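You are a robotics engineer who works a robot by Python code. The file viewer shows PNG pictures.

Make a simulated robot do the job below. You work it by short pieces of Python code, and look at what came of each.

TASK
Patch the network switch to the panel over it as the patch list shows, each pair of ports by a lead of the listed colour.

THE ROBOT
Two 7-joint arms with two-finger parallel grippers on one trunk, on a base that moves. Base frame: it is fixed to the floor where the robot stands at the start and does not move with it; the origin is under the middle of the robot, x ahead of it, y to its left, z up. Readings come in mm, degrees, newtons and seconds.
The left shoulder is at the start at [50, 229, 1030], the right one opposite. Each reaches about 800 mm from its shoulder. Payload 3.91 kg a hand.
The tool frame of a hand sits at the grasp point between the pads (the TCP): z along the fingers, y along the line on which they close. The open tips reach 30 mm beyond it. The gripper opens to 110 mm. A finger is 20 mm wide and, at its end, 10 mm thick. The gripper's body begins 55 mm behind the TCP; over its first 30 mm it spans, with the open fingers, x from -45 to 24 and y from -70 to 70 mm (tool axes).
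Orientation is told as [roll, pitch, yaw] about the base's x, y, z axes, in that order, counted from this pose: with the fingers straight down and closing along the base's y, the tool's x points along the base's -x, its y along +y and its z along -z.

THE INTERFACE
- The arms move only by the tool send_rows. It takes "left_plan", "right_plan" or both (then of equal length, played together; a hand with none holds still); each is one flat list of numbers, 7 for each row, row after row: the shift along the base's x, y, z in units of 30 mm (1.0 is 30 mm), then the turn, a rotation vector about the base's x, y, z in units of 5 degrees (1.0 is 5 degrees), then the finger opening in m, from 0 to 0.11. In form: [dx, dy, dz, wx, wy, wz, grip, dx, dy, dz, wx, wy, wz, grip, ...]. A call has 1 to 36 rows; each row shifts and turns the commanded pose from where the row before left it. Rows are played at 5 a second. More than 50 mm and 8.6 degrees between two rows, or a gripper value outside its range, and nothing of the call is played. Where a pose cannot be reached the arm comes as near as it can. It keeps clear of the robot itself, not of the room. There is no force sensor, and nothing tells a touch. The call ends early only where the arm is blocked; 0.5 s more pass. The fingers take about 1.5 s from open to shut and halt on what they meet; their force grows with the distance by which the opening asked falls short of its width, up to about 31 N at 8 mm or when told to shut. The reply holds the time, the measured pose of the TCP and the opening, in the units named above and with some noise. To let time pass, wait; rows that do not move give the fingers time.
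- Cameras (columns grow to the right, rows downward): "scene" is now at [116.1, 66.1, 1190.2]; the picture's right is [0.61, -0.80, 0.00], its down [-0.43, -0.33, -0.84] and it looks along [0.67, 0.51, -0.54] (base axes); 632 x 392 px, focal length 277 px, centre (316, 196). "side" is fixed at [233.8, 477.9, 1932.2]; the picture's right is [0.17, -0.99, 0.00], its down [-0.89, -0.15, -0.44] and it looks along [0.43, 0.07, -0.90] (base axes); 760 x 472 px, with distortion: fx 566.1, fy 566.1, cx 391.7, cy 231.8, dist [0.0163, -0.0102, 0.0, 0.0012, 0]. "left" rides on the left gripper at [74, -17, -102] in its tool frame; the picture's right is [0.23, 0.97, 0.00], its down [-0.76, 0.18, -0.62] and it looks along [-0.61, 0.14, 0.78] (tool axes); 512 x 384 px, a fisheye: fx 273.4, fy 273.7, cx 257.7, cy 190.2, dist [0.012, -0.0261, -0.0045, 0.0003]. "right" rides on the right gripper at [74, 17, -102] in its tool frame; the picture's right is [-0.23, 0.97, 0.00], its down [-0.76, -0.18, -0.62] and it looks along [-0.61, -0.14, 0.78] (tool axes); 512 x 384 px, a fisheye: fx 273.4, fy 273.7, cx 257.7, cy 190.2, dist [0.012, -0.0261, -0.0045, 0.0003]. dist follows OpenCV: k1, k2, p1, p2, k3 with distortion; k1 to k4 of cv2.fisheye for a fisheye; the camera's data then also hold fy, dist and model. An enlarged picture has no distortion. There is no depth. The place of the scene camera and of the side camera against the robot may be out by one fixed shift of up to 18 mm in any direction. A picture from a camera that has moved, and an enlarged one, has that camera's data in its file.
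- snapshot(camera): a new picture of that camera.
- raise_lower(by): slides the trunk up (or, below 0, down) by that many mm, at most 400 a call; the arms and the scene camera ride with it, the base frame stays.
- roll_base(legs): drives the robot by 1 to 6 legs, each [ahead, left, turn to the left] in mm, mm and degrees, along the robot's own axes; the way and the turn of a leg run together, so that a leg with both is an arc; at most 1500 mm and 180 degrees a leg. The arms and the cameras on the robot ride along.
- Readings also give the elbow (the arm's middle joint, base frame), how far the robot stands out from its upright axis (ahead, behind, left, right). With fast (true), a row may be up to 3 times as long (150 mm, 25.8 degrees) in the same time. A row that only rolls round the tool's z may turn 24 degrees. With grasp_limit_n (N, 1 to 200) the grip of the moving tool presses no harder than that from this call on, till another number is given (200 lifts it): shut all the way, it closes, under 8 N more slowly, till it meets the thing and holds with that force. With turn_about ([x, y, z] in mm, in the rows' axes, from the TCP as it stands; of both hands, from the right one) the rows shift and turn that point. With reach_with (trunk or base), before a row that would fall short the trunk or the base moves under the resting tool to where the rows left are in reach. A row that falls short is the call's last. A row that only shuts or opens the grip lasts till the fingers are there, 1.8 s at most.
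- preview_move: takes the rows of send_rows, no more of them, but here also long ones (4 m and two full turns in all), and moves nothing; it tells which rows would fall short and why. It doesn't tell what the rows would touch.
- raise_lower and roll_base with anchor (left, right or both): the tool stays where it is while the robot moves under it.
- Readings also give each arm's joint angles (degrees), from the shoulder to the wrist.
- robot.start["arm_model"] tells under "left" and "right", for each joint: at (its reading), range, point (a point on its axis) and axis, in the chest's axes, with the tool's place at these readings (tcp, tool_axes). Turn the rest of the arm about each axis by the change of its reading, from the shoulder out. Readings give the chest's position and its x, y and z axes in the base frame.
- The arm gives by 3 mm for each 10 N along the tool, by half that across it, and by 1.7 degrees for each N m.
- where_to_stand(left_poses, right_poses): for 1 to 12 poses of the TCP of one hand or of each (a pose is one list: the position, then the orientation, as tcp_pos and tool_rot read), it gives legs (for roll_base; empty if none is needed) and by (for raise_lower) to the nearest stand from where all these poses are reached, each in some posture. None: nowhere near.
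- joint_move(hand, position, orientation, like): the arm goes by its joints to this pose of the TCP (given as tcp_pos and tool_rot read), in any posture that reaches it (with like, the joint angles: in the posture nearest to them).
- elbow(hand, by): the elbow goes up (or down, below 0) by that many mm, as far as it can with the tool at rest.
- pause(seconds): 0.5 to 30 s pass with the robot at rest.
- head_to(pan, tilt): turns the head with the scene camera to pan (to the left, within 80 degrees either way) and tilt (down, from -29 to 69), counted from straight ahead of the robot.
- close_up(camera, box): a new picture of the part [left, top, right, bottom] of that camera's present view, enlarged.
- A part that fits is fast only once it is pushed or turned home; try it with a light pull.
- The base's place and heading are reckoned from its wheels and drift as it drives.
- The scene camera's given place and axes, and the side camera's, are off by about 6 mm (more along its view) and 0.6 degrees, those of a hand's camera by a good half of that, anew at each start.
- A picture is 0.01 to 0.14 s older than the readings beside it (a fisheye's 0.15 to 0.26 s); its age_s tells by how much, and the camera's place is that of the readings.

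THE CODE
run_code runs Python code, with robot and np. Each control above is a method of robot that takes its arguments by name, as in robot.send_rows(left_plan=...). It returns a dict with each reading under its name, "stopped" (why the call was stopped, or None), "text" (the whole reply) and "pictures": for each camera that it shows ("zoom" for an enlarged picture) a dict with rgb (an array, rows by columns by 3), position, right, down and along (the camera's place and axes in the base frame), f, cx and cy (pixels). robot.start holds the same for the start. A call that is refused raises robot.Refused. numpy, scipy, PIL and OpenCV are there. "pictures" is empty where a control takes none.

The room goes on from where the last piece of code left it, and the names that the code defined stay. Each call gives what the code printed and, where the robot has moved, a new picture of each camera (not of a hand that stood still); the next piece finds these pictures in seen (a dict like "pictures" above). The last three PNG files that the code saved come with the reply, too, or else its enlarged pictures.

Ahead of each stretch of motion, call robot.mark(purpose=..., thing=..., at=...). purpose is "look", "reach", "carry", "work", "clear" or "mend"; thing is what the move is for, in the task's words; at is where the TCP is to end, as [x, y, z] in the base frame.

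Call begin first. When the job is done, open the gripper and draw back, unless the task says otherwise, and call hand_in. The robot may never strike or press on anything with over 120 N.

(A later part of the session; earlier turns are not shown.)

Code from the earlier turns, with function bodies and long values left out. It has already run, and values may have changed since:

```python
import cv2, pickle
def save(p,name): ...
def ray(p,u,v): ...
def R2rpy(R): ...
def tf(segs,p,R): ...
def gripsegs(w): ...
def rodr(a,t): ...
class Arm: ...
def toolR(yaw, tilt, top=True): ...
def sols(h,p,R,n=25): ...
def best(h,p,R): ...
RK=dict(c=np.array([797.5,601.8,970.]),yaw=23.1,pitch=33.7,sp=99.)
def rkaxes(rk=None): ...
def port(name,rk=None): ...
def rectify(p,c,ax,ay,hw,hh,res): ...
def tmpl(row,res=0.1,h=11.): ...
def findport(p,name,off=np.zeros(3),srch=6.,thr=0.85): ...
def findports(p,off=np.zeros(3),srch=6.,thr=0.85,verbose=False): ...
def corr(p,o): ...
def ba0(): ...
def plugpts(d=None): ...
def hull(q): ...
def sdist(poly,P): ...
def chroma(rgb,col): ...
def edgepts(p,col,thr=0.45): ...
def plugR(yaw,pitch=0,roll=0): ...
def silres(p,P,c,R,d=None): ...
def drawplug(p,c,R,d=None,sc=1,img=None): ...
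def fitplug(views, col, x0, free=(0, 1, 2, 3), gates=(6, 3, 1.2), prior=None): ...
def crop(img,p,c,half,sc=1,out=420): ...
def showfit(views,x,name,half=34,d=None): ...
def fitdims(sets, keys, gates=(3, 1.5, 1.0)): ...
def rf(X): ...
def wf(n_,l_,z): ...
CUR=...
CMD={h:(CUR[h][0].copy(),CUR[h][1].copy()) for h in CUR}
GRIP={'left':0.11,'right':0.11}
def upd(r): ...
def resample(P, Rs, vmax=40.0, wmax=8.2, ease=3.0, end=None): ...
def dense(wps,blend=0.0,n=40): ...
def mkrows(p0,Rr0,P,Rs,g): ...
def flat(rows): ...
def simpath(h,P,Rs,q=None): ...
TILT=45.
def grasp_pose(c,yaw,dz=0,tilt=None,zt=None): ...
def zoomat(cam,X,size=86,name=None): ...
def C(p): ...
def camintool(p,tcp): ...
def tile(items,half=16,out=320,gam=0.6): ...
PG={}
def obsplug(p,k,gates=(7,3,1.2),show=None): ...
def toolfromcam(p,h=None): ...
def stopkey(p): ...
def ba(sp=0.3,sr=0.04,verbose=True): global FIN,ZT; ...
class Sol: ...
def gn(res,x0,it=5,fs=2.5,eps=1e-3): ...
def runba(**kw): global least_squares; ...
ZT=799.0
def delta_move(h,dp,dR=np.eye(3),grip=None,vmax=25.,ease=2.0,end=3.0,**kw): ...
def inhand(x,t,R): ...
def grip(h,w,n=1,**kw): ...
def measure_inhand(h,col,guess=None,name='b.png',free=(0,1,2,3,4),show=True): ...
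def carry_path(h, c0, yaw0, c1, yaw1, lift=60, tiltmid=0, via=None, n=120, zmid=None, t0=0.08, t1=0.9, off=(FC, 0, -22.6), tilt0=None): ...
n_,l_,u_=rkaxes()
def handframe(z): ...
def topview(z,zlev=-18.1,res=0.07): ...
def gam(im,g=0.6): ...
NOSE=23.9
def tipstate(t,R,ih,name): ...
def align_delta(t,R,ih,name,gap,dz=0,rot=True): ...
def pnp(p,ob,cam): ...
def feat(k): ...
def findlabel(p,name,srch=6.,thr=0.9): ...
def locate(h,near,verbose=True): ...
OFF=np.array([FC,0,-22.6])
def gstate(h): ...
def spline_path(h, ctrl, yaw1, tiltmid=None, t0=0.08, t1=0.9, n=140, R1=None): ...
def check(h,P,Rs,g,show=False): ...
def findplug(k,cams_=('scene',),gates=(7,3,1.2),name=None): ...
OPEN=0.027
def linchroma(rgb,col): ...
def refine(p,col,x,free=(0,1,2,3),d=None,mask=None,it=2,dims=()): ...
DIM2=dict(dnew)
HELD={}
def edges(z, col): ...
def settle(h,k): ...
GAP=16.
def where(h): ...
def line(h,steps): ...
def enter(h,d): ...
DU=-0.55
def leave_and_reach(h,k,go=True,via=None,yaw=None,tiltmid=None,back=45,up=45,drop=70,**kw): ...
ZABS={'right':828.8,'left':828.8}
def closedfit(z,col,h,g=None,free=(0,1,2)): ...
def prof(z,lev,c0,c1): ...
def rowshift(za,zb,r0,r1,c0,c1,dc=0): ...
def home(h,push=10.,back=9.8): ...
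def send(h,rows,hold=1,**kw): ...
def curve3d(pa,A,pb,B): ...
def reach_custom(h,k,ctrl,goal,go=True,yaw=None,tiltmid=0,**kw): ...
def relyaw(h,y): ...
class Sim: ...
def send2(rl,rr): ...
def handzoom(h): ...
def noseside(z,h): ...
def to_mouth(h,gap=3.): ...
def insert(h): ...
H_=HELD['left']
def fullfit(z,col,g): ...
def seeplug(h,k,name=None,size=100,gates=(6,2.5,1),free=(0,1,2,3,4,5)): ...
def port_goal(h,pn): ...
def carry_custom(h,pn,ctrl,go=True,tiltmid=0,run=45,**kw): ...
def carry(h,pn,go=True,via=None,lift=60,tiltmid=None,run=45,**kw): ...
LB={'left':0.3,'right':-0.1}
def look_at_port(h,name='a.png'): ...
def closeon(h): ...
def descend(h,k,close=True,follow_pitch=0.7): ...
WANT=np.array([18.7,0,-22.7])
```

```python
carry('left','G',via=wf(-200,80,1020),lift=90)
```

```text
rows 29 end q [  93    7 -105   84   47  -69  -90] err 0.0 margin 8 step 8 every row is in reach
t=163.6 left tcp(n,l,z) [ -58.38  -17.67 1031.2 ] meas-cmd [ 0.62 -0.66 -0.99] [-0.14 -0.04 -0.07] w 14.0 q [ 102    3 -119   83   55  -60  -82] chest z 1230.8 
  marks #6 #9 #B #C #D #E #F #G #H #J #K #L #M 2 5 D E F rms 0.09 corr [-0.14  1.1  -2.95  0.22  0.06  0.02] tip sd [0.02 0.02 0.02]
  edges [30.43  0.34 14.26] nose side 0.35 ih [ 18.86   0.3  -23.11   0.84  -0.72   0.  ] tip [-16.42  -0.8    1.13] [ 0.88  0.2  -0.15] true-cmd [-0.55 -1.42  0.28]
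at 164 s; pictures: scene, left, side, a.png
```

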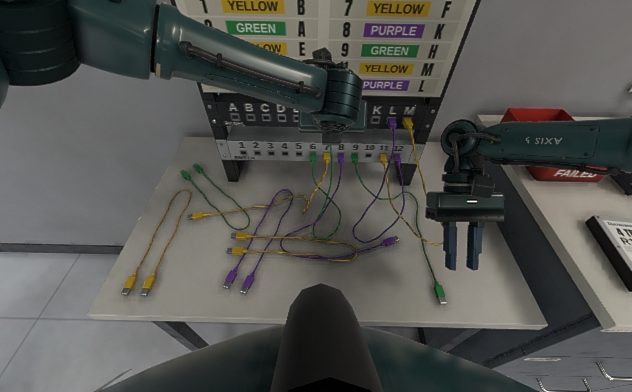

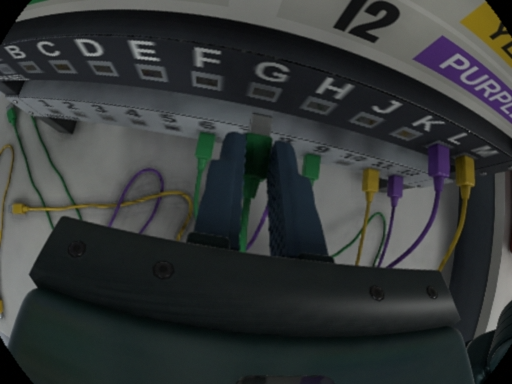

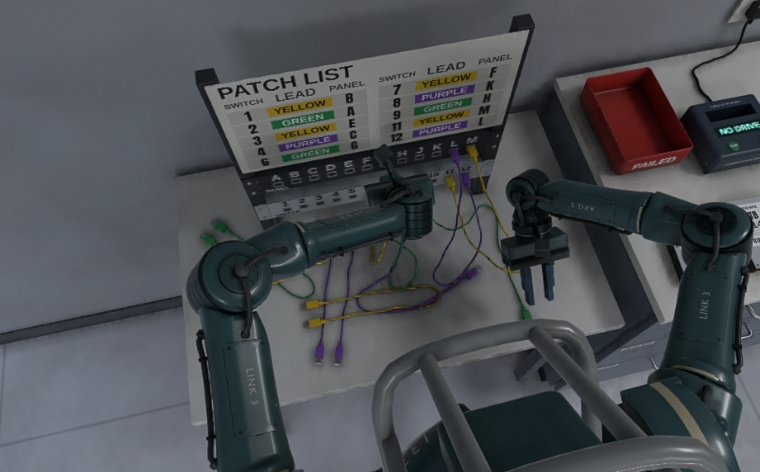

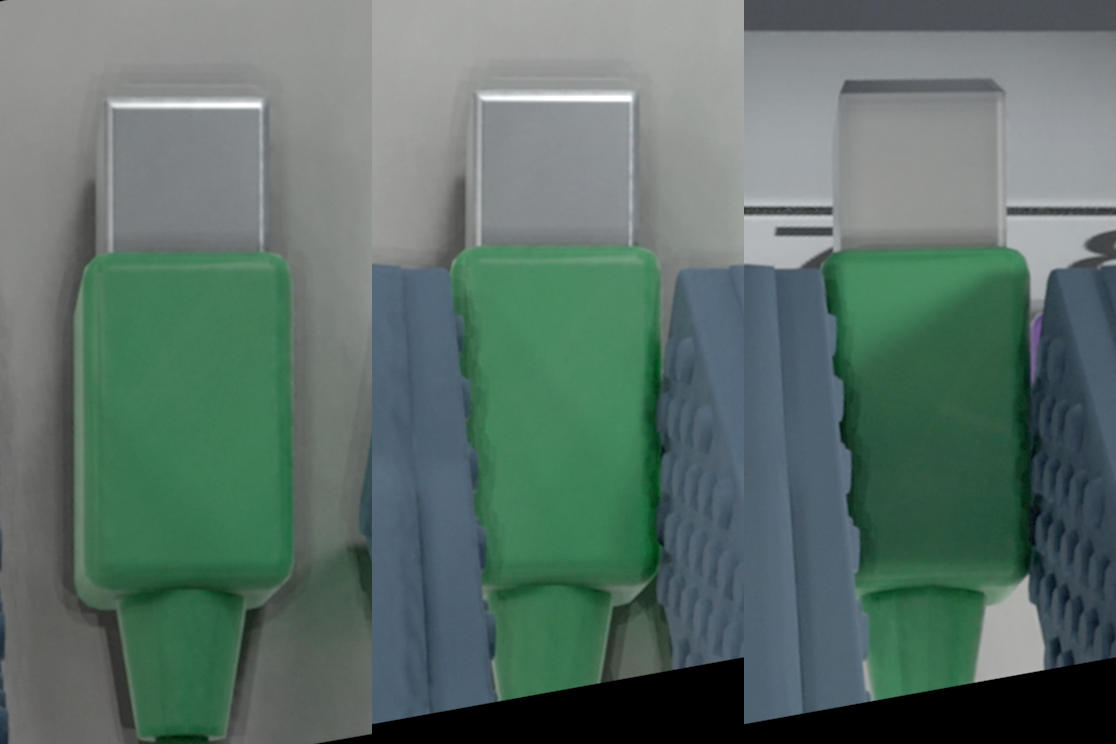

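```python
insert('left')
for k in('Y2a','Y3a','Y3b','P1a','P1b'): PG[k]=findplug(k,gates=(9,4,1.2))
s2=zoomat('scene',wf(-150,140,805),210,'b.png')
```

```text
t=164.6 left tcp(n,l,z) [ -46.47  -16.15 1032.3 ] meas-cmd [-0.97  0.02  0.63] [-0.13 -0.25 -0.02] w 14.0 q [ 102    3 -118   80   56  -58  -86] chest z 1230.8 
   tip [-3.82 -0.99  0.26] ang [ 0.05  0.2  -0.05] slip -0.01 marks 13
t=165.9 left tcp(n,l,z) [ -35.79  -17.04 1032.6 ] meas-cmd [-3.1  -1.86  1.04] [-0.35  0.09 -0.09] w 14.0 q [ 101    3 -118   77   57  -57  -88] chest z 1230.6 
   tip [ 5.97  0.13 -0.28] ang [-0.13 -0.18 -0.12] slip -0.02 marks 12
t=168.0 left tcp(n,l,z) [ -31.16  -15.84 1031.2 ] meas-cmd [ 1.32 -0.65 -0.36] [-0.23 -0.4  -0.16] w 14.0 q [ 101    3 -118   77   57  -56  -88] chest z 1230.1 
   tip [11.94 -0.02 -0.19] ang [-0.18  0.03 -0.16] slip -0.04 marks 10
  SEATED G depth 11.90
  Y2a n,l [-118.82  294.89] yaw 103.0 moved [ 1.88 -2.23] rms 0.19 [152]
  Y3a n,l [-173.66  177.27] yaw 88.9 moved [ 0.49 -0.86] rms 0.19 [155]
  Y3b n,l [-213.11  178.04] yaw 90.5 moved [-1.06  0.09] rms 0.24 [162]
  P1a n,l [-274.58  178.98] yaw 164.2 moved [0.06 0.08] rms 0.24 [163]
  P1b n,l [-284.55  141.57] yaw 163.5 moved [0.05 0.08] rms 0.22 [165]
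at 168 s; pictures: scene, left, side, a.png, b.png
```

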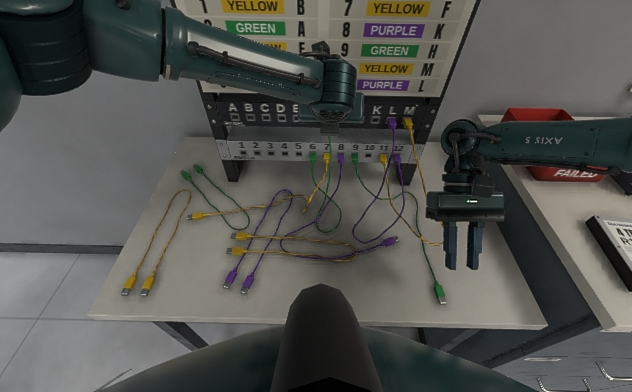

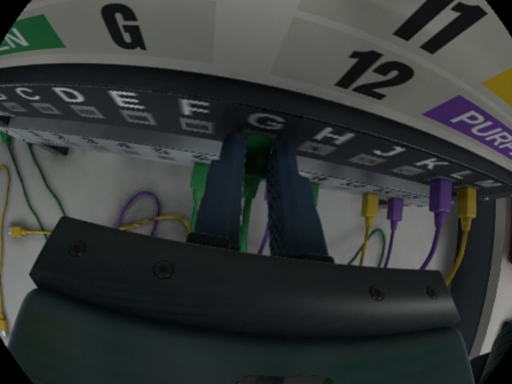

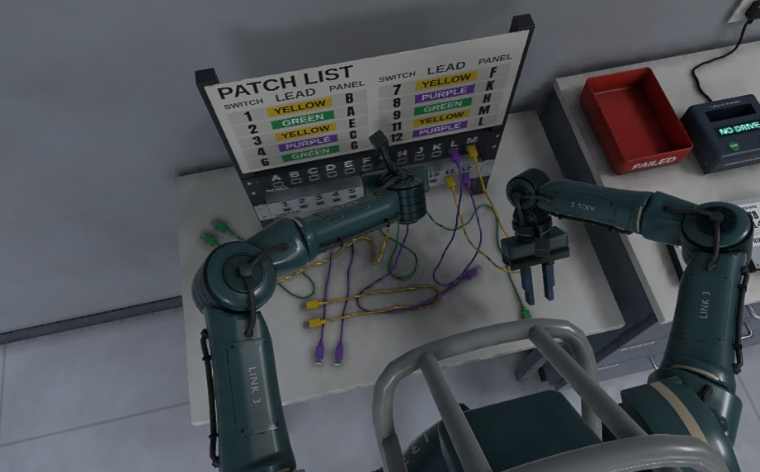

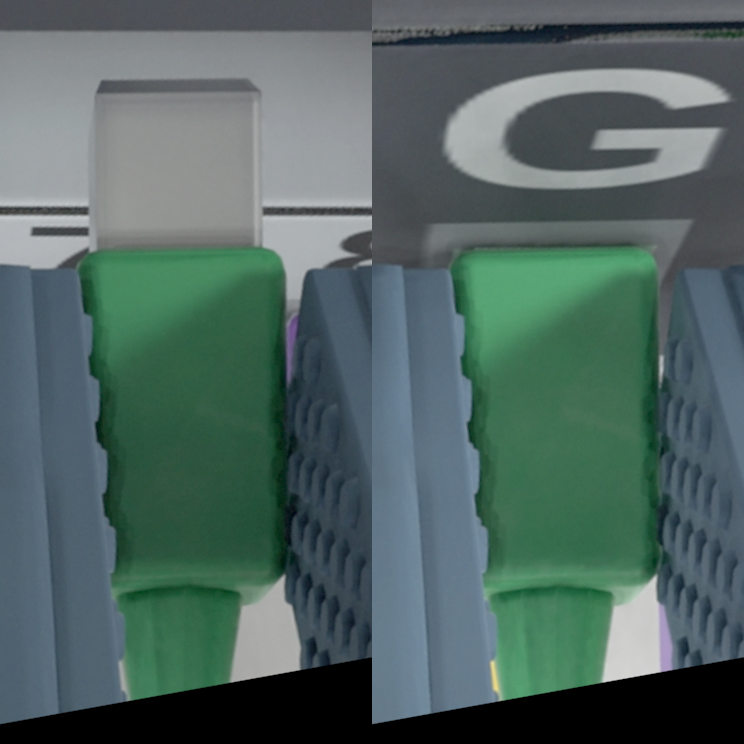

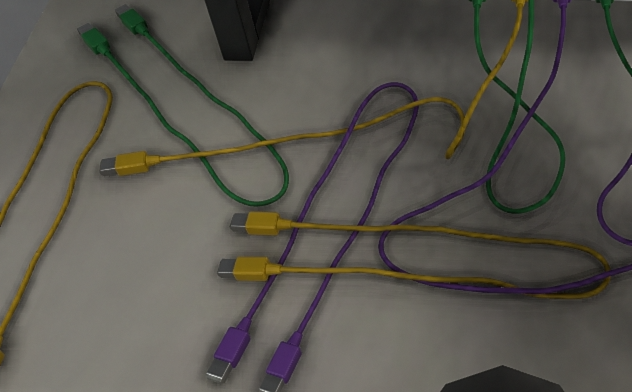

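```python
s2=zoomat('scene',PG['Y3a'][:3],105,'a.png')
def floorview(z,c,half=70,res=0.2,zl=802):
    c=np.array(c,float).copy(); c[2]=zl; return rectify(C(z),c,-l_,-n_,half,half,res)
def fingerprint(img,c,x,w=OPEN*1000,half=70,res=0.2):
    f=plugR(x[3])[:,0]; s=plugR(x[3])[:,1]
    for sg in(-1,1):
        q=[x[:3]+f*a+s*sg*b for a,b in[(-10,w/2),(1.5,w/2),(1.5,w/2+10),(-10,w/2+10)]]
        q=np.array([[(-(X-c)@l_+half)/res,(-(X-c)@n_+half)/res] for X in q]); cv2.polylines(img,[q.round().astype(np.int32)],True,(255,0,0),1)
    return img
c=PG['Y3a'][:3]; im=floorview(s2,c); fingerprint(im,c,PG['Y3a']); fingerprint(im,c,PG['Y3b']); save(im,'b.png')
```

```text
at 168 s; pictures: a.png, b.png
```

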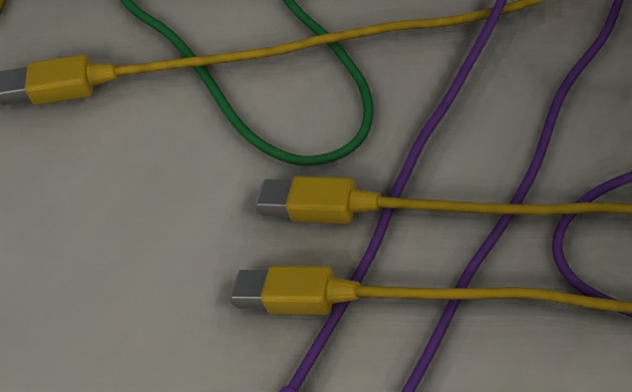

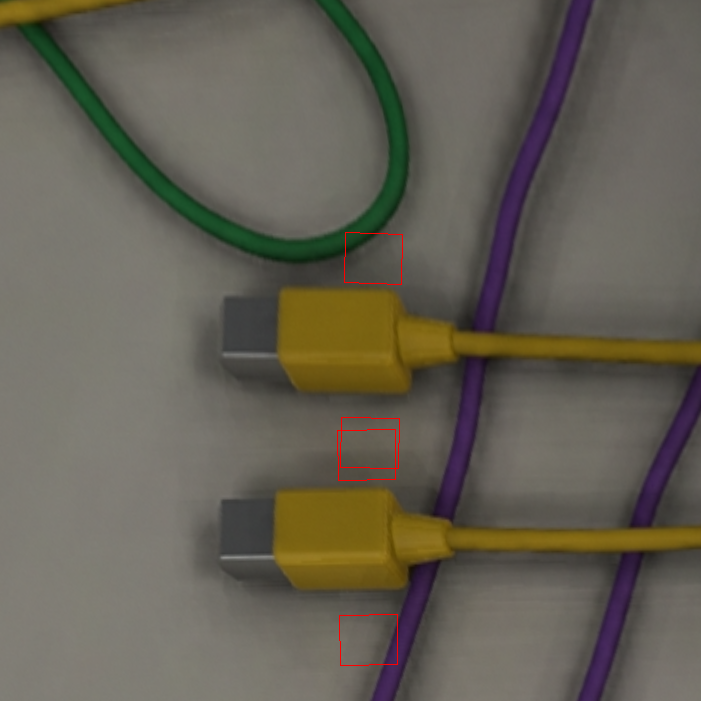

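```python
OPEN=0.026
if leave_and_reach('left','Y3a',tiltmid=-15,via=wf(-150,110,990),drop=90):
    if descend('left','Y3a'):
        carry('left','3',go=False,tiltmid=-10,lift=70)
```

```text
rows 18 end q [  77    6 -117   68   69 -101  -22] err 0.0 margin 12 step 8 every row is in reach
t=168.7 left tcp(n,l,z) [ -31.62  -16.41 1033.2 ] meas-cmd [ 0.87 -1.22  1.64] [-0.04 -0.11  0.23] w 25.8 q [ 101    2 -118   76   57  -57  -88] chest z 1229.4 
t=172.7 left tcp(n,l,z) [-172.75  158.92  859.6 ] meas-cmd [ 1.27 -0.05 -0.6 ] [-0.   -0.    0.01] w 25.8 q [  81    3 -125   67   77  -95  -21] chest z 1232.1 
  see Y3a z 804.06 tool z cam/meas/cmd 859.7 859.6 860.2 in hand [ 18.39   1.07 -55.65  -1.02  -2.62   0.24] rms 0.03 187
  dz by sight -33.0, by command -31.4
t=174.0 left tcp(n,l,z) [-173.97  158.34  829.  ] meas-cmd [ 1.42 -0.32  0.51] [-0.03 -0.06  0.16] w 25.8 q [  78    1 -128   63   76  -92  -22] chest z 1229.9 
  see Y3a z 803.25 tool z cam/meas/cmd 827.5 829.0 828.5 in hand [ 18.6    0.23 -24.27  -0.08  -2.17   0.71] rms 0.03 188
t=174.8 left tcp(n,l,z) [-174.02  158.47  829.  ] meas-cmd [ 1.36 -0.19  0.51] [-0.03 -0.06  0.16] w 13.9 q [  78    1 -128   63   76  -92  -22] chest z 1229.9 
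  edges open [29.77  0.55 14.58] closed [30.51  0.3  14.54] u -23.77 pitch -2.2
  rows 17 end q [  78   28 -105   93   27  -60  -90] err 0.0 margin 17 step 7 every row is in reach
[[-175, 177, 812], [-174, 176, 831], [-170, 174, 852], [-165, 171, 871], [-158, 166, 885], [-150, 161, 896], [-141, 155, 904], [-132, 149, 910], [-122, 143, 913], [-112, 137, 916], [-102, 132, 916], [-91, 127, 916], [-79, 123, 915], [-69, 121, 914], [-55, 120, 912], [-44, 119, 911], [-40, 119, 910]]
at 175 s; pictures: scene, left, side, a.png
```

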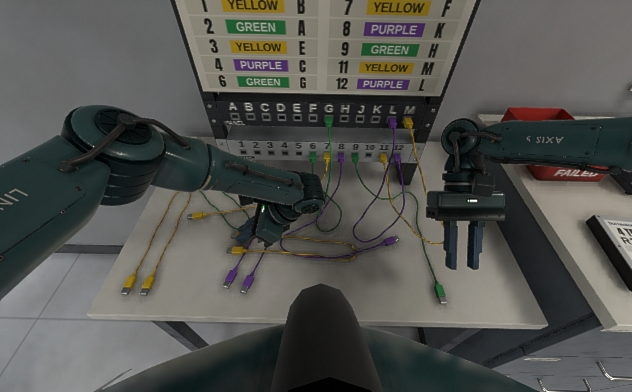

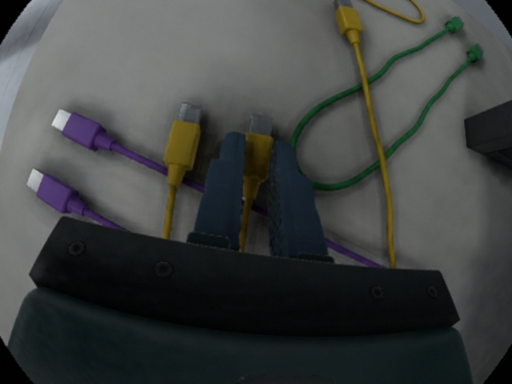

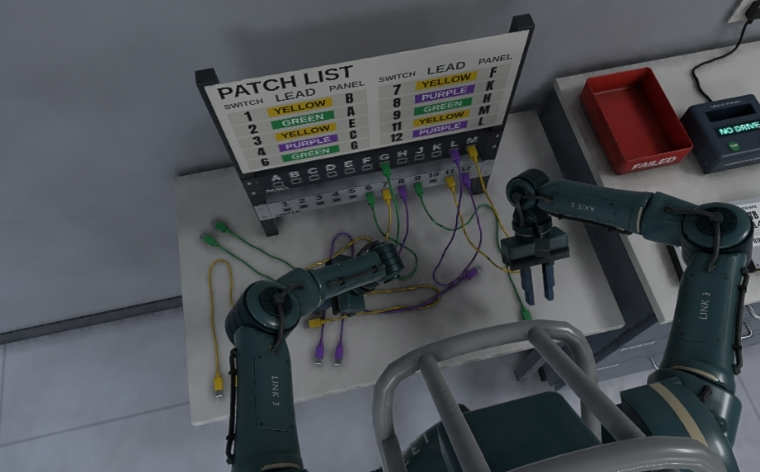

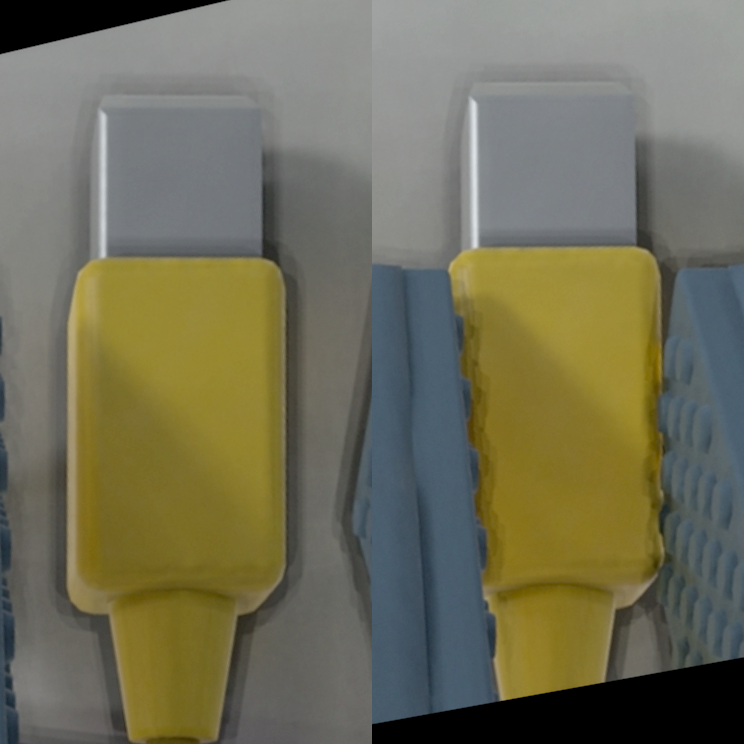

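```python
def settle_du(h):
    H_=HELD[h]; dc=int(round((H_['e0'][1]-H_['e1'][1])/0.07)); fr=int((48-H_['e0'][0])/0.07)
    cr=(245,262) if h=='left' else (110,127); o=int(round(-H_['e0'][1]/0.07))
    a=rowshift(H_['z0'],H_['z1'],fr-180,fr-135,130+o,230+o,dc); b=rowshift(H_['z0'],H_['z1'],fr-20,fr+20,130+o,230+o,dc)
    c=rowshift(H_['z0'],H_['z1'],fr+335,fr+375,cr[0]+o-(8 if h=='left' else -8),cr[1]+o-(8 if h=='left' else -8),dc)
    return a,b,c
print(settle_du('left'))
g=H_['ih0'] if False else HELD['left']['ih0']; H_=HELD['left']
def closedfit(z,col,h,g,free=(0,1,2)):
    p=handframe(z); g=np.array(g,float); g[1]=0; g[3]=0; g[5]=0; sg=-1 if h=='right' else 1
    def mask(q):
        o,d=ray(p,*q); X=o+d*(g[2]+4-o[2])/d[2]-g[:3]
        return (sg*X[1]>3.0 and X[0]<8.5)
    return refine(p,col,g,free=free,d=DIM2,mask=mask,it=3)
print(closedfit(H_['z1'],'Y','left',g+[0,0,1.8,0,0,0]))
H_['du']=-22.6-H_['ih0'][2]-DU
carry('left','3',tiltmid=-10,lift=70)
```

```text
(np.float64(0.9099611401370169), np.float64(0.7253060799955673), np.float64(0.4233753679384465))
(array([ 18.73,   0.23, -22.48,   0.  ,  -2.17,   0.  ]), 0.08696126950843457, 97)
  rows 17 end q [  78   28 -105   92   27  -59  -90] err 0.0 margin 17 step 7 every row is in reach
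t=178.6 left tcp(n,l,z) [-60.23 119.28 930.9 ] meas-cmd [-0.89  0.28 -0.3 ] [-0.17 -0.11  0.16] w 13.9 q [  92   22 -126   92   32  -52  -74] chest z 1232.3 
  marks #1 #2 #3 #4 #5 #6 #7 #8 1 2 3 4 5 D E rms 0.07 corr [-0.37 -0.4  -2.05  0.34  0.05  0.08] tip sd [0.02 0.01 0.03]
  edges [30.42  0.33 14.27] nose side 0.70 ih [ 18.61   0.3  -22.6    1.19  -2.17   0.  ] tip [-16.35  -0.01   1.54] [ 1.29  0.35 -0.24] true-cmd [-0.5  -0.81  0.57]
at 179 s; pictures: scene, left, side, a.png
```

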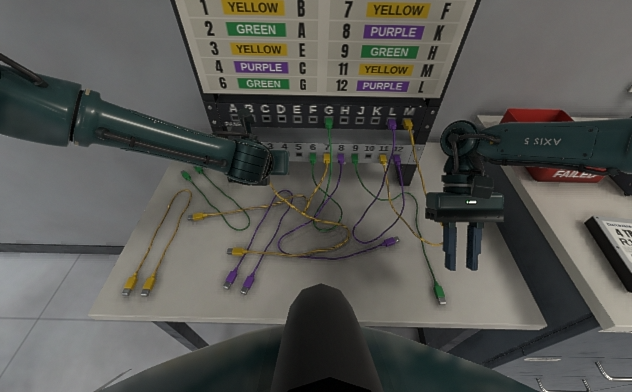

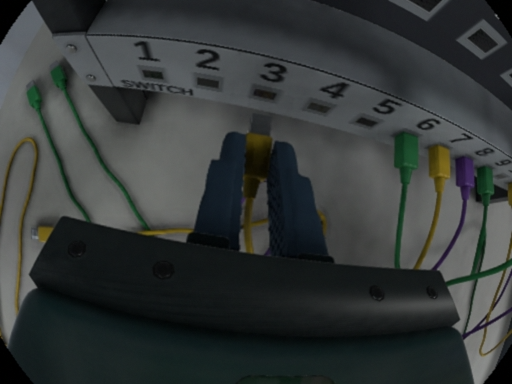

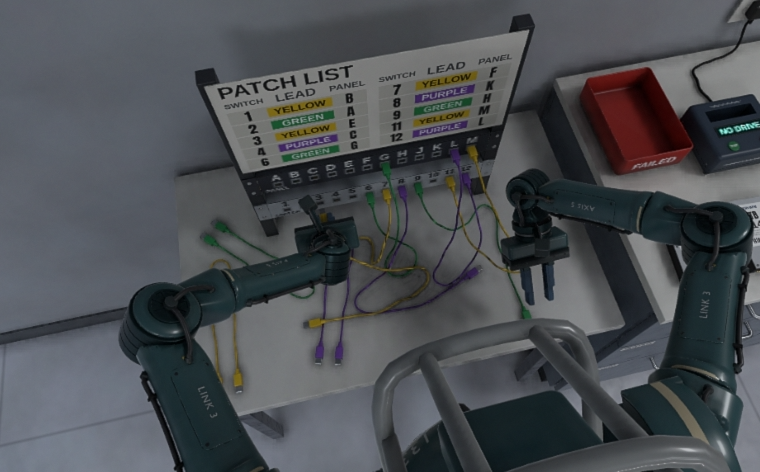

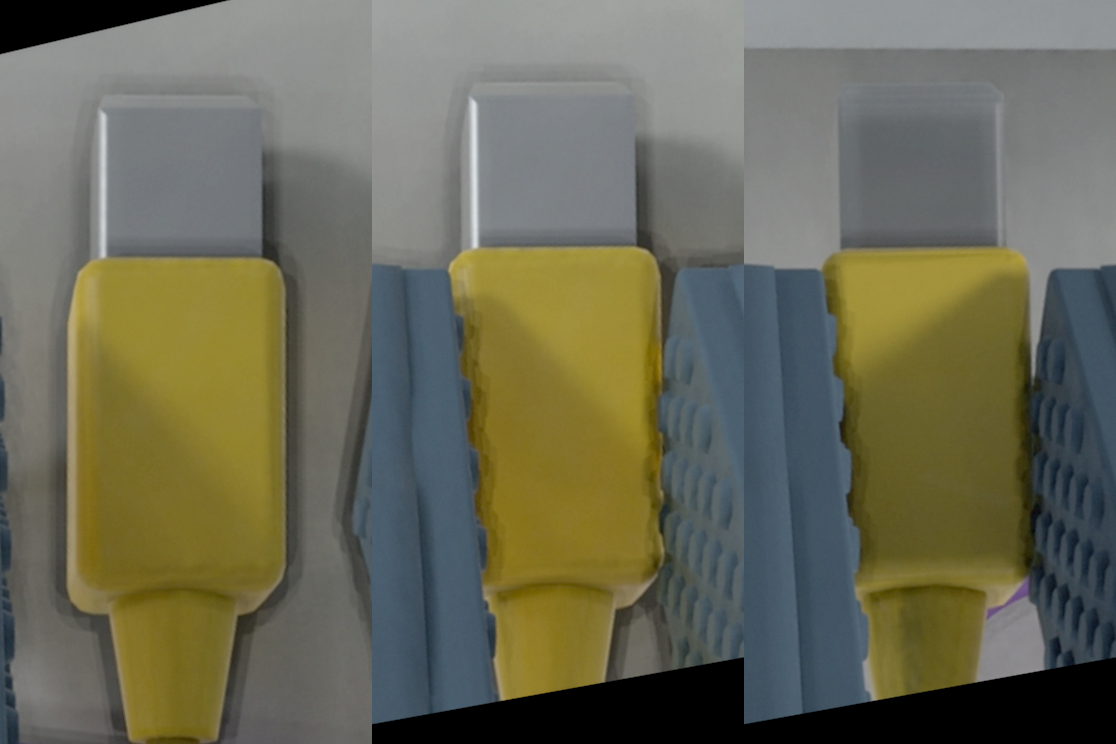

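```python
HELD['left']['ih'][3]=0.9
def closeon(h):
    r=grip(h,0.0); H_=HELD[h]; H_['z1']=handzoom(h); col=H_['k'][0]; H_['e1']=edges(H_['z1'],col); e0=H_['e0']=edges(H_['z0'],col)
    sh=H_['e1'][0]-e0[0]; ih=H_['ih0']
    if abs(ih[4])<1.5: ih[4]*=0.5
    try: a,b,c=settle_du(h); d1=np.clip((a-c)/0.27,-0.5,2.5)
    except Exception: d1=sh/0.38
    du=0.5*d1+0.5*np.clip(sh/0.38,-0.5,2.5); g=ih+[sh-0.38*du,0,du,0,0,0]; xc,rms,n=closedfit(H_['z1'],col,h,g)
    u=0.7*g[2]+0.3*xc[2]-0.2
    if abs(ih[4])<1.5: u=0.7*u+0.3*-22.8
    H_['du']=u-ih[2]-DU
    print('  edges open',e0,'closed',H_['e1'],'sank %.2f/%.2f closed fit %.2f -> u %.2f pitch %.1f'%(d1,sh/0.38,xc[2],u,ih[4]))
    save(np.hstack([gam(topview(H_[z])) for z in('z0','z1')]),'a.png')
    return 12.5<r[h+'_grip_width']<15
insert('left')
for k in('Y3b','P1a','P1b'): PG[k]=findplug(k,gates=(12,5,1.2))
s2=zoomat('scene',wf(-180,40,805),210,'b.png')
```

```text
t=179.7 left tcp(n,l,z) [-44.54 119.21 932.1 ] meas-cmd [ 1.32 -0.27  1.6 ] [-0.41  0.06  0.33] w 13.9 q [  91   23 -123   89   33  -50  -80] chest z 1230.2 
   tip [-3.79 -0.02  0.42] ang [ 0.2  -0.26 -0.18] slip 0.00 marks 14
t=181.2 left tcp(n,l,z) [-36.33 119.13 931.2 ] meas-cmd [-3.26 -0.37  0.97] [-0.34  0.09  0.1 ] w 13.9 q [  91   22 -123   86   35  -48  -81] chest z 1230.1 
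   tip [ 6.15 -0.21 -0.03] ang [ 0.36 -0.49 -0.1 ] slip -0.01 marks 12
t=183.2 left tcp(n,l,z) [-31.78 120.16 931.3 ] meas-cmd [1.09 0.65 1.07] [-0.14 -0.05  0.25] w 13.9 q [  90   22 -123   85   35  -48  -82] chest z 1229.7 
   tip [11.92 -0.21  0.06] ang [ 0.11 -0.23  0.05] slip -0.05 marks 10
  SEATED 3 depth 11.87
  Y3b n,l [-213.73  179.32] yaw 87.6 moved [-1.07  0.94] rms 0.23 [160]
  P1a n,l [-274.7   178.99] yaw 164.1 moved [-0.12 -0.04] rms 0.23 [163]
  P1b n,l [-284.73  141.6 ] yaw 163.6 moved [-0.18 -0.05] rms 0.23 [165]
at 183 s; pictures: scene, left, side, a.png, b.png
```

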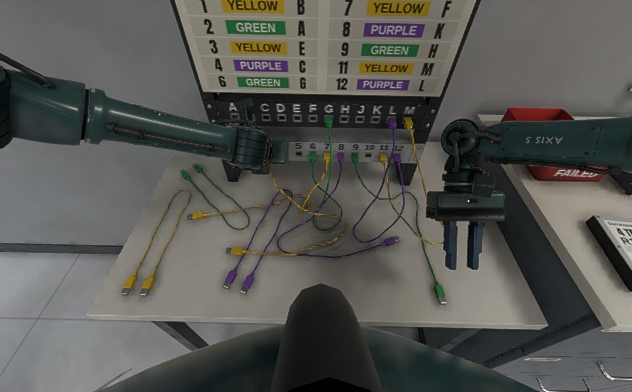

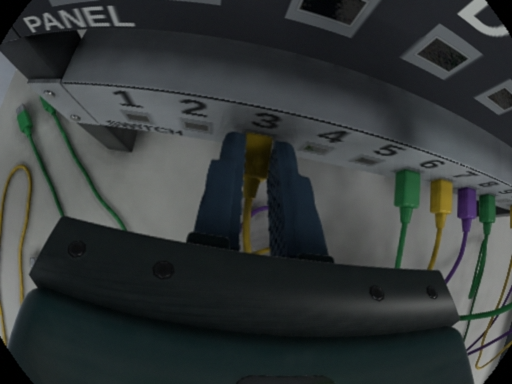

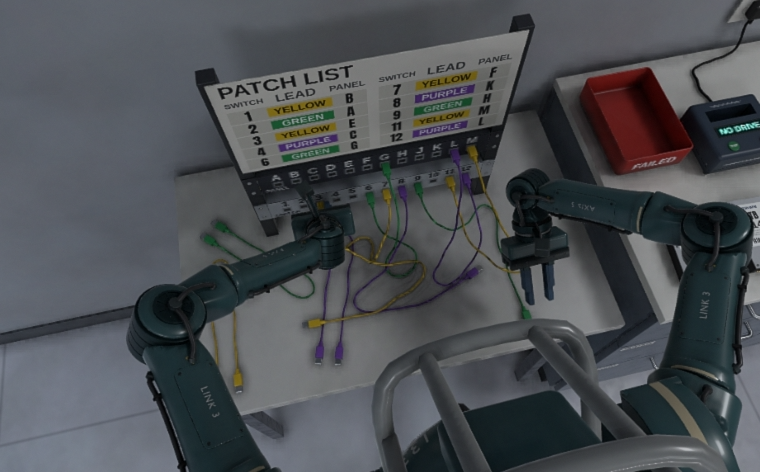

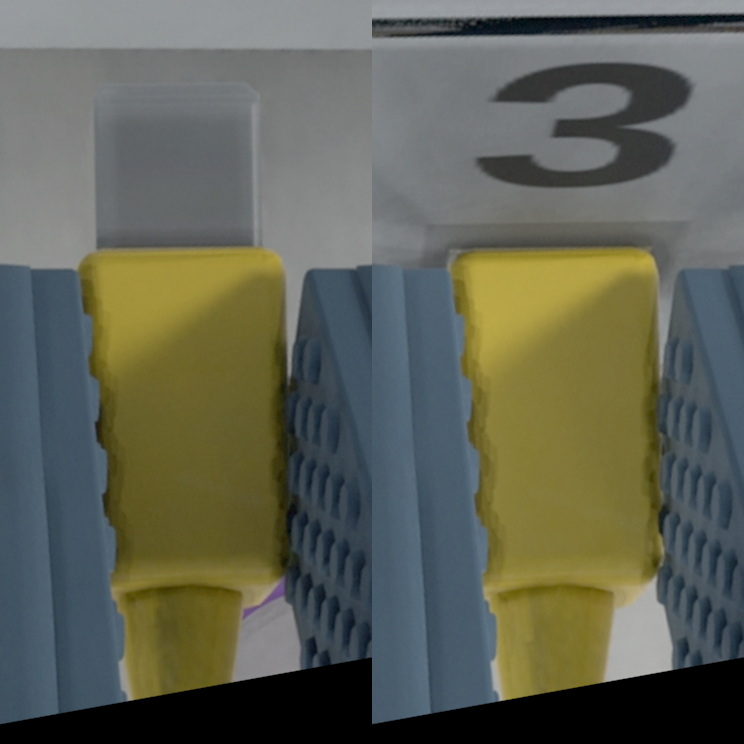

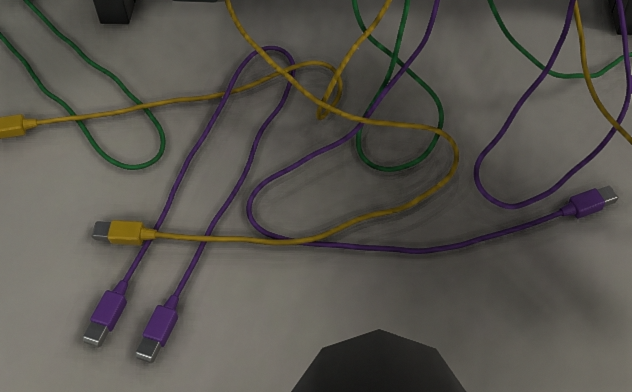

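```python
if leave_and_reach('left','Y3b',tiltmid=-15,via=wf(-160,160,935),drop=80):
    if descend('left','Y3b'):
        carry('left','E',go=False,tiltmid=-10,lift=110,via=wf(-170,110,1020))
```

```text
rows 18 end q [  77    9 -117   80   69 -103  -15] err 0.0 margin 7 step 9 every row is in reach
t=183.9 left tcp(n,l,z) [-32.79 121.12 931.  ] meas-cmd [0.08 1.62 0.77] [-0.14 -0.05  0.25] w 25.7 q [  90   22 -123   85   35  -48  -81] chest z 1229.7 
t=187.8 left tcp(n,l,z) [-214.21  160.88  861.1 ] meas-cmd [ 0.29 -0.15  0.9 ] [-0.09 -0.03  0.31] w 25.7 q [  79    9 -120   80   71 -101  -14] chest z 1228.0 
  see Y3b z 802.34 tool z cam/meas/cmd 859.2 861.1 860.2 in hand [ 18.29   1.28 -56.82  -1.44  -0.83  -1.73] rms 0.09 185
  dz by sight -34.2, by command -31.4
t=189.1 left tcp(n,l,z) [-215.65  161.59  828.4 ] meas-cmd [0.54 1.01 0.15] [-0.16  0.02  0.42] w 25.7 q [  75    7 -121   76   69  -98  -15] chest z 1228.0 
  see Y3b z 805.07 tool z cam/meas/cmd 827.6 828.4 828.2 in hand [ 18.92   0.35 -22.48   0.02   0.07  -3.05] rms 0.08 185
t=189.9 left tcp(n,l,z) [-215.83  161.67  828.4 ] meas-cmd [0.35 1.09 0.15] [-0.23 -0.08 -0.25] w 14.0 q [  75    7 -122   77   68  -98  -15] chest z 1227.9 
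  edges open [30.68  0.6  14.77] closed [31.28  0.22 14.82] sank 1.11/1.58 closed fit -20.50 -> u -21.64 pitch 0.0
  rows 17 end q [  93   19 -105   92   46  -67  -93] err 0.0 margin 12 step 8 every row is in reach
[[-215, 179, 812], [-214, 178, 832], [-212, 175, 864], [-207, 168, 901], [-200, 158, 930], [-191, 146, 953], [-180, 133, 972], [-166, 119, 987], [-151, 104, 998], [-135, 90, 1005], [-119, 78, 1010], [-102, 68, 1012], [-85, 60, 1012], [-71, 55, 1011], [-56, 52, 1010], [-44, 51, 1009], [-41, 51, 1008]]
at 190 s; pictures: scene, left, side, a.png
```

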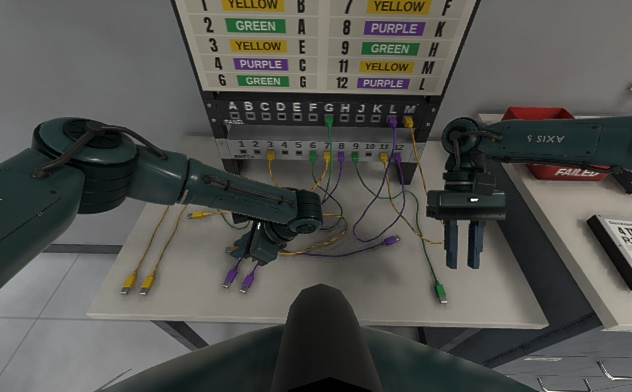

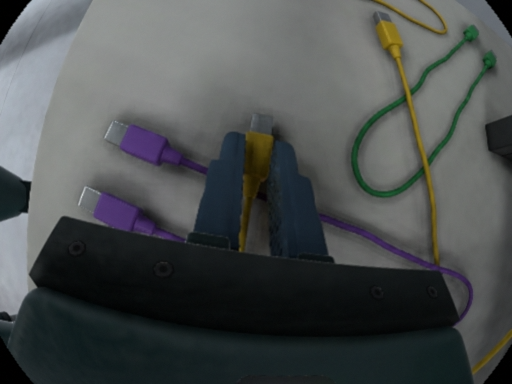

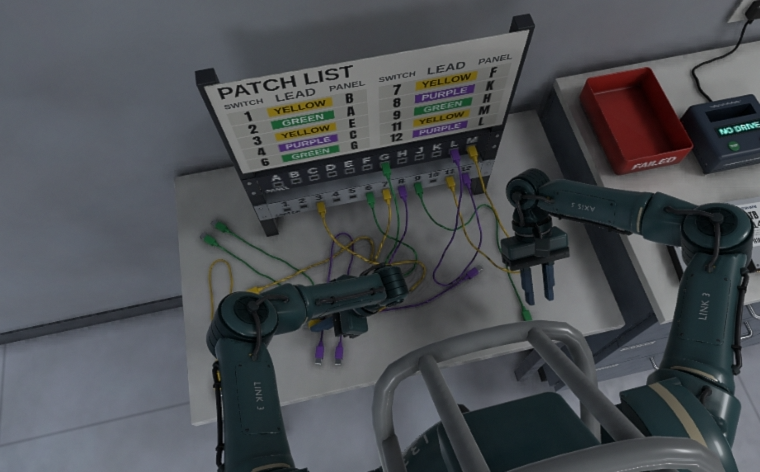

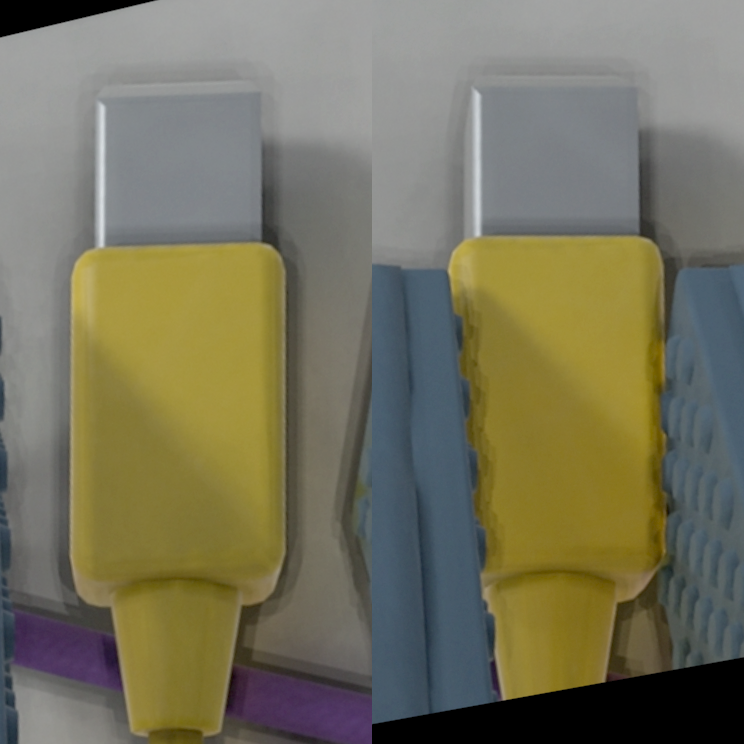

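```python
H_=HELD['left']; p=handframe(H_['z0'])
for g in([18.9,0.3,-22,0,-4,-6],[18.9,0.3,-22,0,-3,-10],[18.9,0.3,-22,0,0,0],[18.9,0.3,-22,0,-6,-3]):
    xx,rms,n=refine(p,'Y',g,free=(0,1,2,3,4,5),d=DIM2,it=5); print(xx,'%.3f'%rms,n)
showfit([p],xx,'b.png',half=24,d=DIM2)
for g in([19.3,0,-21.3,0,-4,0],[19.3,0,-21.3,0,0,0]): print(closedfit(H_['z1'],'Y','left',g,free=(0,1,2,4)),closedfit(H_['z1'],'Y','left',g))
z=zoomat('scene',gstate('left')[0],105,'a.png'); z=zoomat('side',gstate('left')[0],126,'c.png')
```

```text
[ 18.79   0.24 -22.08  -0.17   0.29  -6.11] 0.044 186
[ 18.79   0.24 -22.08  -0.17   0.29  -6.11] 0.044 186
[ 18.93   0.35 -22.49   0.04   0.14  -3.04] 0.077 185
[ 18.92   0.35 -22.48   0.02   0.02  -3.05] 0.077 185
(array([ 19.04,   0.2 , -21.16,   0.  ,  -3.7 ,   0.  ]), 0.05548347957908836, 84) (array([ 19.05,   0.19, -21.19,   0.  ,  -4.  ,   0.  ]), 0.05523152609882176, 84)
(array([ 19.03,   0.2 , -21.15,   0.  ,  -3.67,   0.  ]), 0.055623986764966486, 84) (array([ 18.85,   0.32, -20.52,   0.  ,   0.  ,   0.  ]), 0.08579843694180085, 87)
at 190 s; pictures: b.png, a.png, c.png
```

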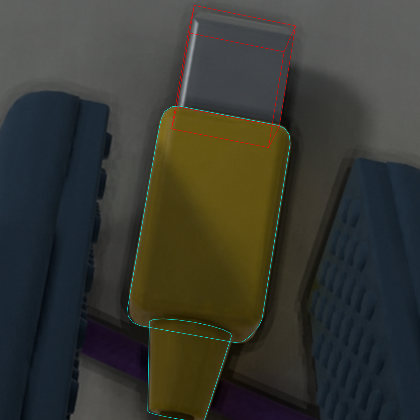

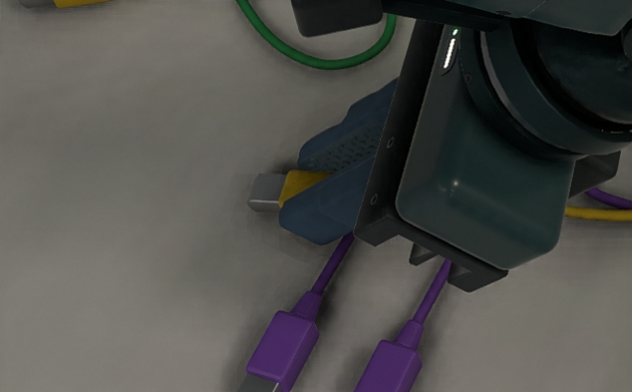

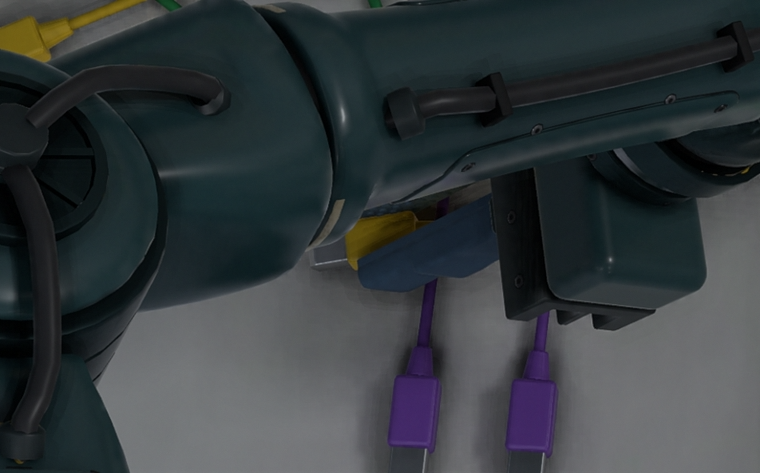

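```python
H_['ih0'][4]=-3.7; H_['du']=-21.6-H_['ih0'][2]-DU
carry('left','E',tiltmid=-10,lift=110,via=wf(-170,110,1020))
print(closedfit(H_['z2'],'Y','left',H_['ih'],free=(0,1,2,4)))
```

```text
rows 17 end q [  93   19 -106   94   40  -67  -89] err 0.0 margin 12 step 8 every row is in reach
t=193.8 left tcp(n,l,z) [ -60.17   49.   1031.7 ] meas-cmd [ 0.01 -2.    2.05] [-0.06 -0.03  0.2 ] w 14.1 q [ 102   16 -119   94   46  -61  -80] chest z 1228.5 
  marks #10 #4 #7 #A #B #C #D #E #F #G #H #J #K 10 2 4 B C D E rms 0.09 corr [-0.27 -0.68  0.    0.27  0.04  0.13] tip sd [0.02 0.02 0.02]
  edges [31.17  0.26 14.64] nose side 0.40 ih [ 19.07   0.3  -21.6    0.96  -3.7    0.  ] tip [-16.37  -1.21   1.36] [ 1.07  0.22 -0.12] true-cmd [-0.59 -1.97  0.48]
(array([ 19.13,   0.46, -21.68,   0.  ,   0.02,   0.  ]), 0.15986923519646856, 96)
at 195 s; pictures: scene, left, side, a.png
```

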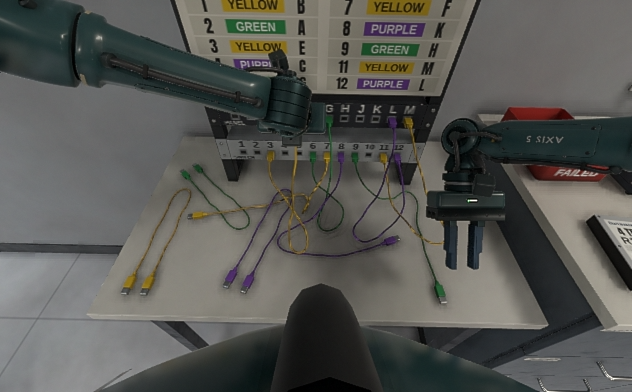

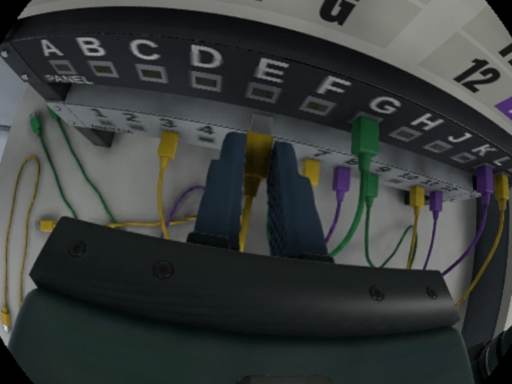

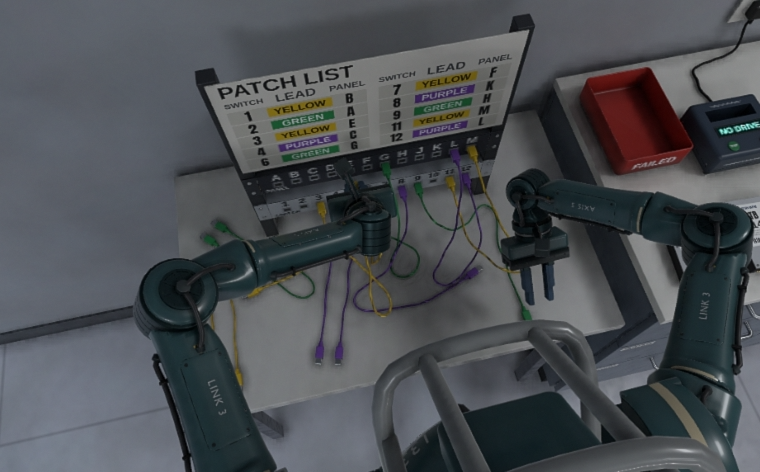

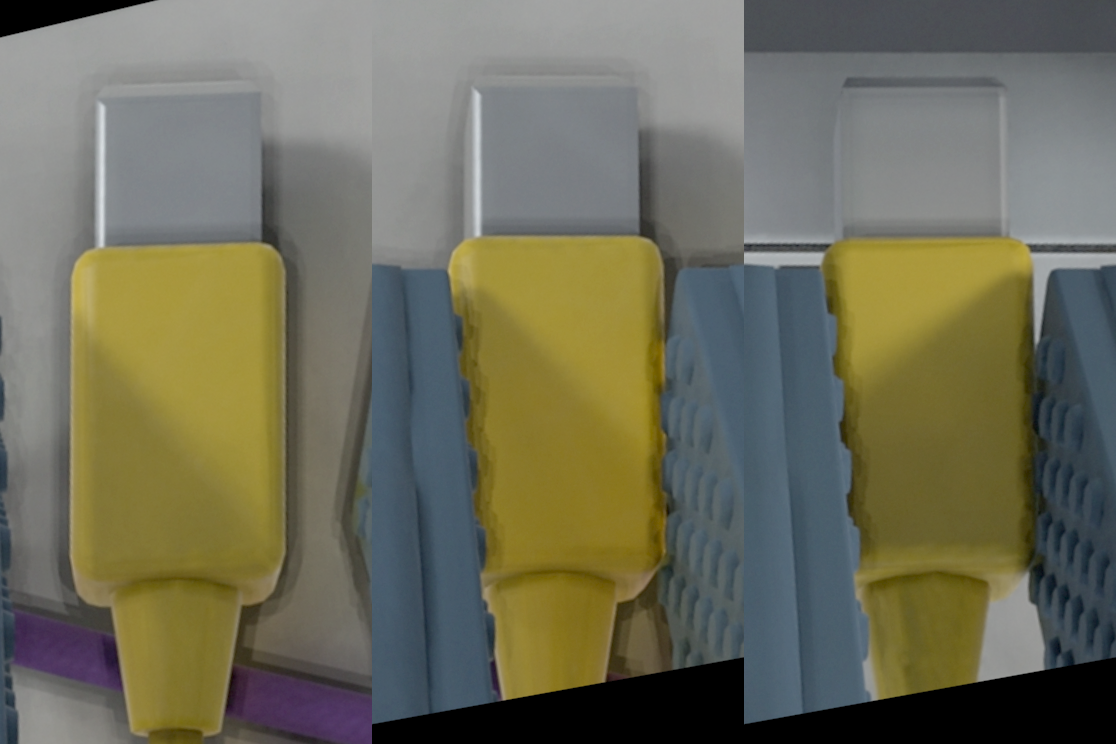

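```python
HELD['left']['ih'][3]=0.5
insert('left')
for k in('P1a','P1b','Y2a'): PG[k]=findplug(k,gates=(12,5,1.2))
s2=zoomat('scene',wf(-130,70,850),180,'b.png')
```

```text
t=195.6 left tcp(n,l,z) [ -46.86   51.78 1029.7 ] meas-cmd [-0.12 -0.28  0.7 ] [ 0.1  -0.3   0.46] w 14.1 q [ 101   15 -119   91   46  -58  -83] chest z 1228.5 
   tip [-4.21 -0.54  0.68] ang [ 0.13  0.22 -0.11] slip 0.00 marks 14
t=196.9 left tcp(n,l,z) [ -38.2    51.51 1030.1 ] meas-cmd [-4.67 -1.09  1.63] [-0.15  0.13  0.18] w 14.1 q [ 101   15 -118   88   48  -57  -85] chest z 1228.8 
   tip [5.52 0.33 0.09] ang [ 0.08 -0.52 -0.08] slip -0.01 marks 9
t=199.0 left tcp(n,l,z) [ -31.53   50.34 1030.7 ] meas-cmd [ 1.8  -2.25  2.23] [-0.08 -0.38 -0.07] w 14.1 q [ 101   15 -118   88   47  -56  -85] chest z 1229.7 
   tip [11.91 -0.02  0.11] ang [-0.03 -0.07 -0.13] slip -0.05 marks 9
  SEATED E depth 11.86
  P1a n,l [-274.81  178.95] yaw 164.1 moved [-0.08 -0.08] rms 0.25 [164]
  P1b n,l [-284.66  141.53] yaw 163.5 moved [ 0.09 -0.03] rms 0.23 [166]
  Y2a n,l [-118.68  294.08] yaw 102.9 moved [ 0.44 -0.7 ] rms 0.17 [152]
at 199 s; pictures: scene, left, side, a.png, b.png
```

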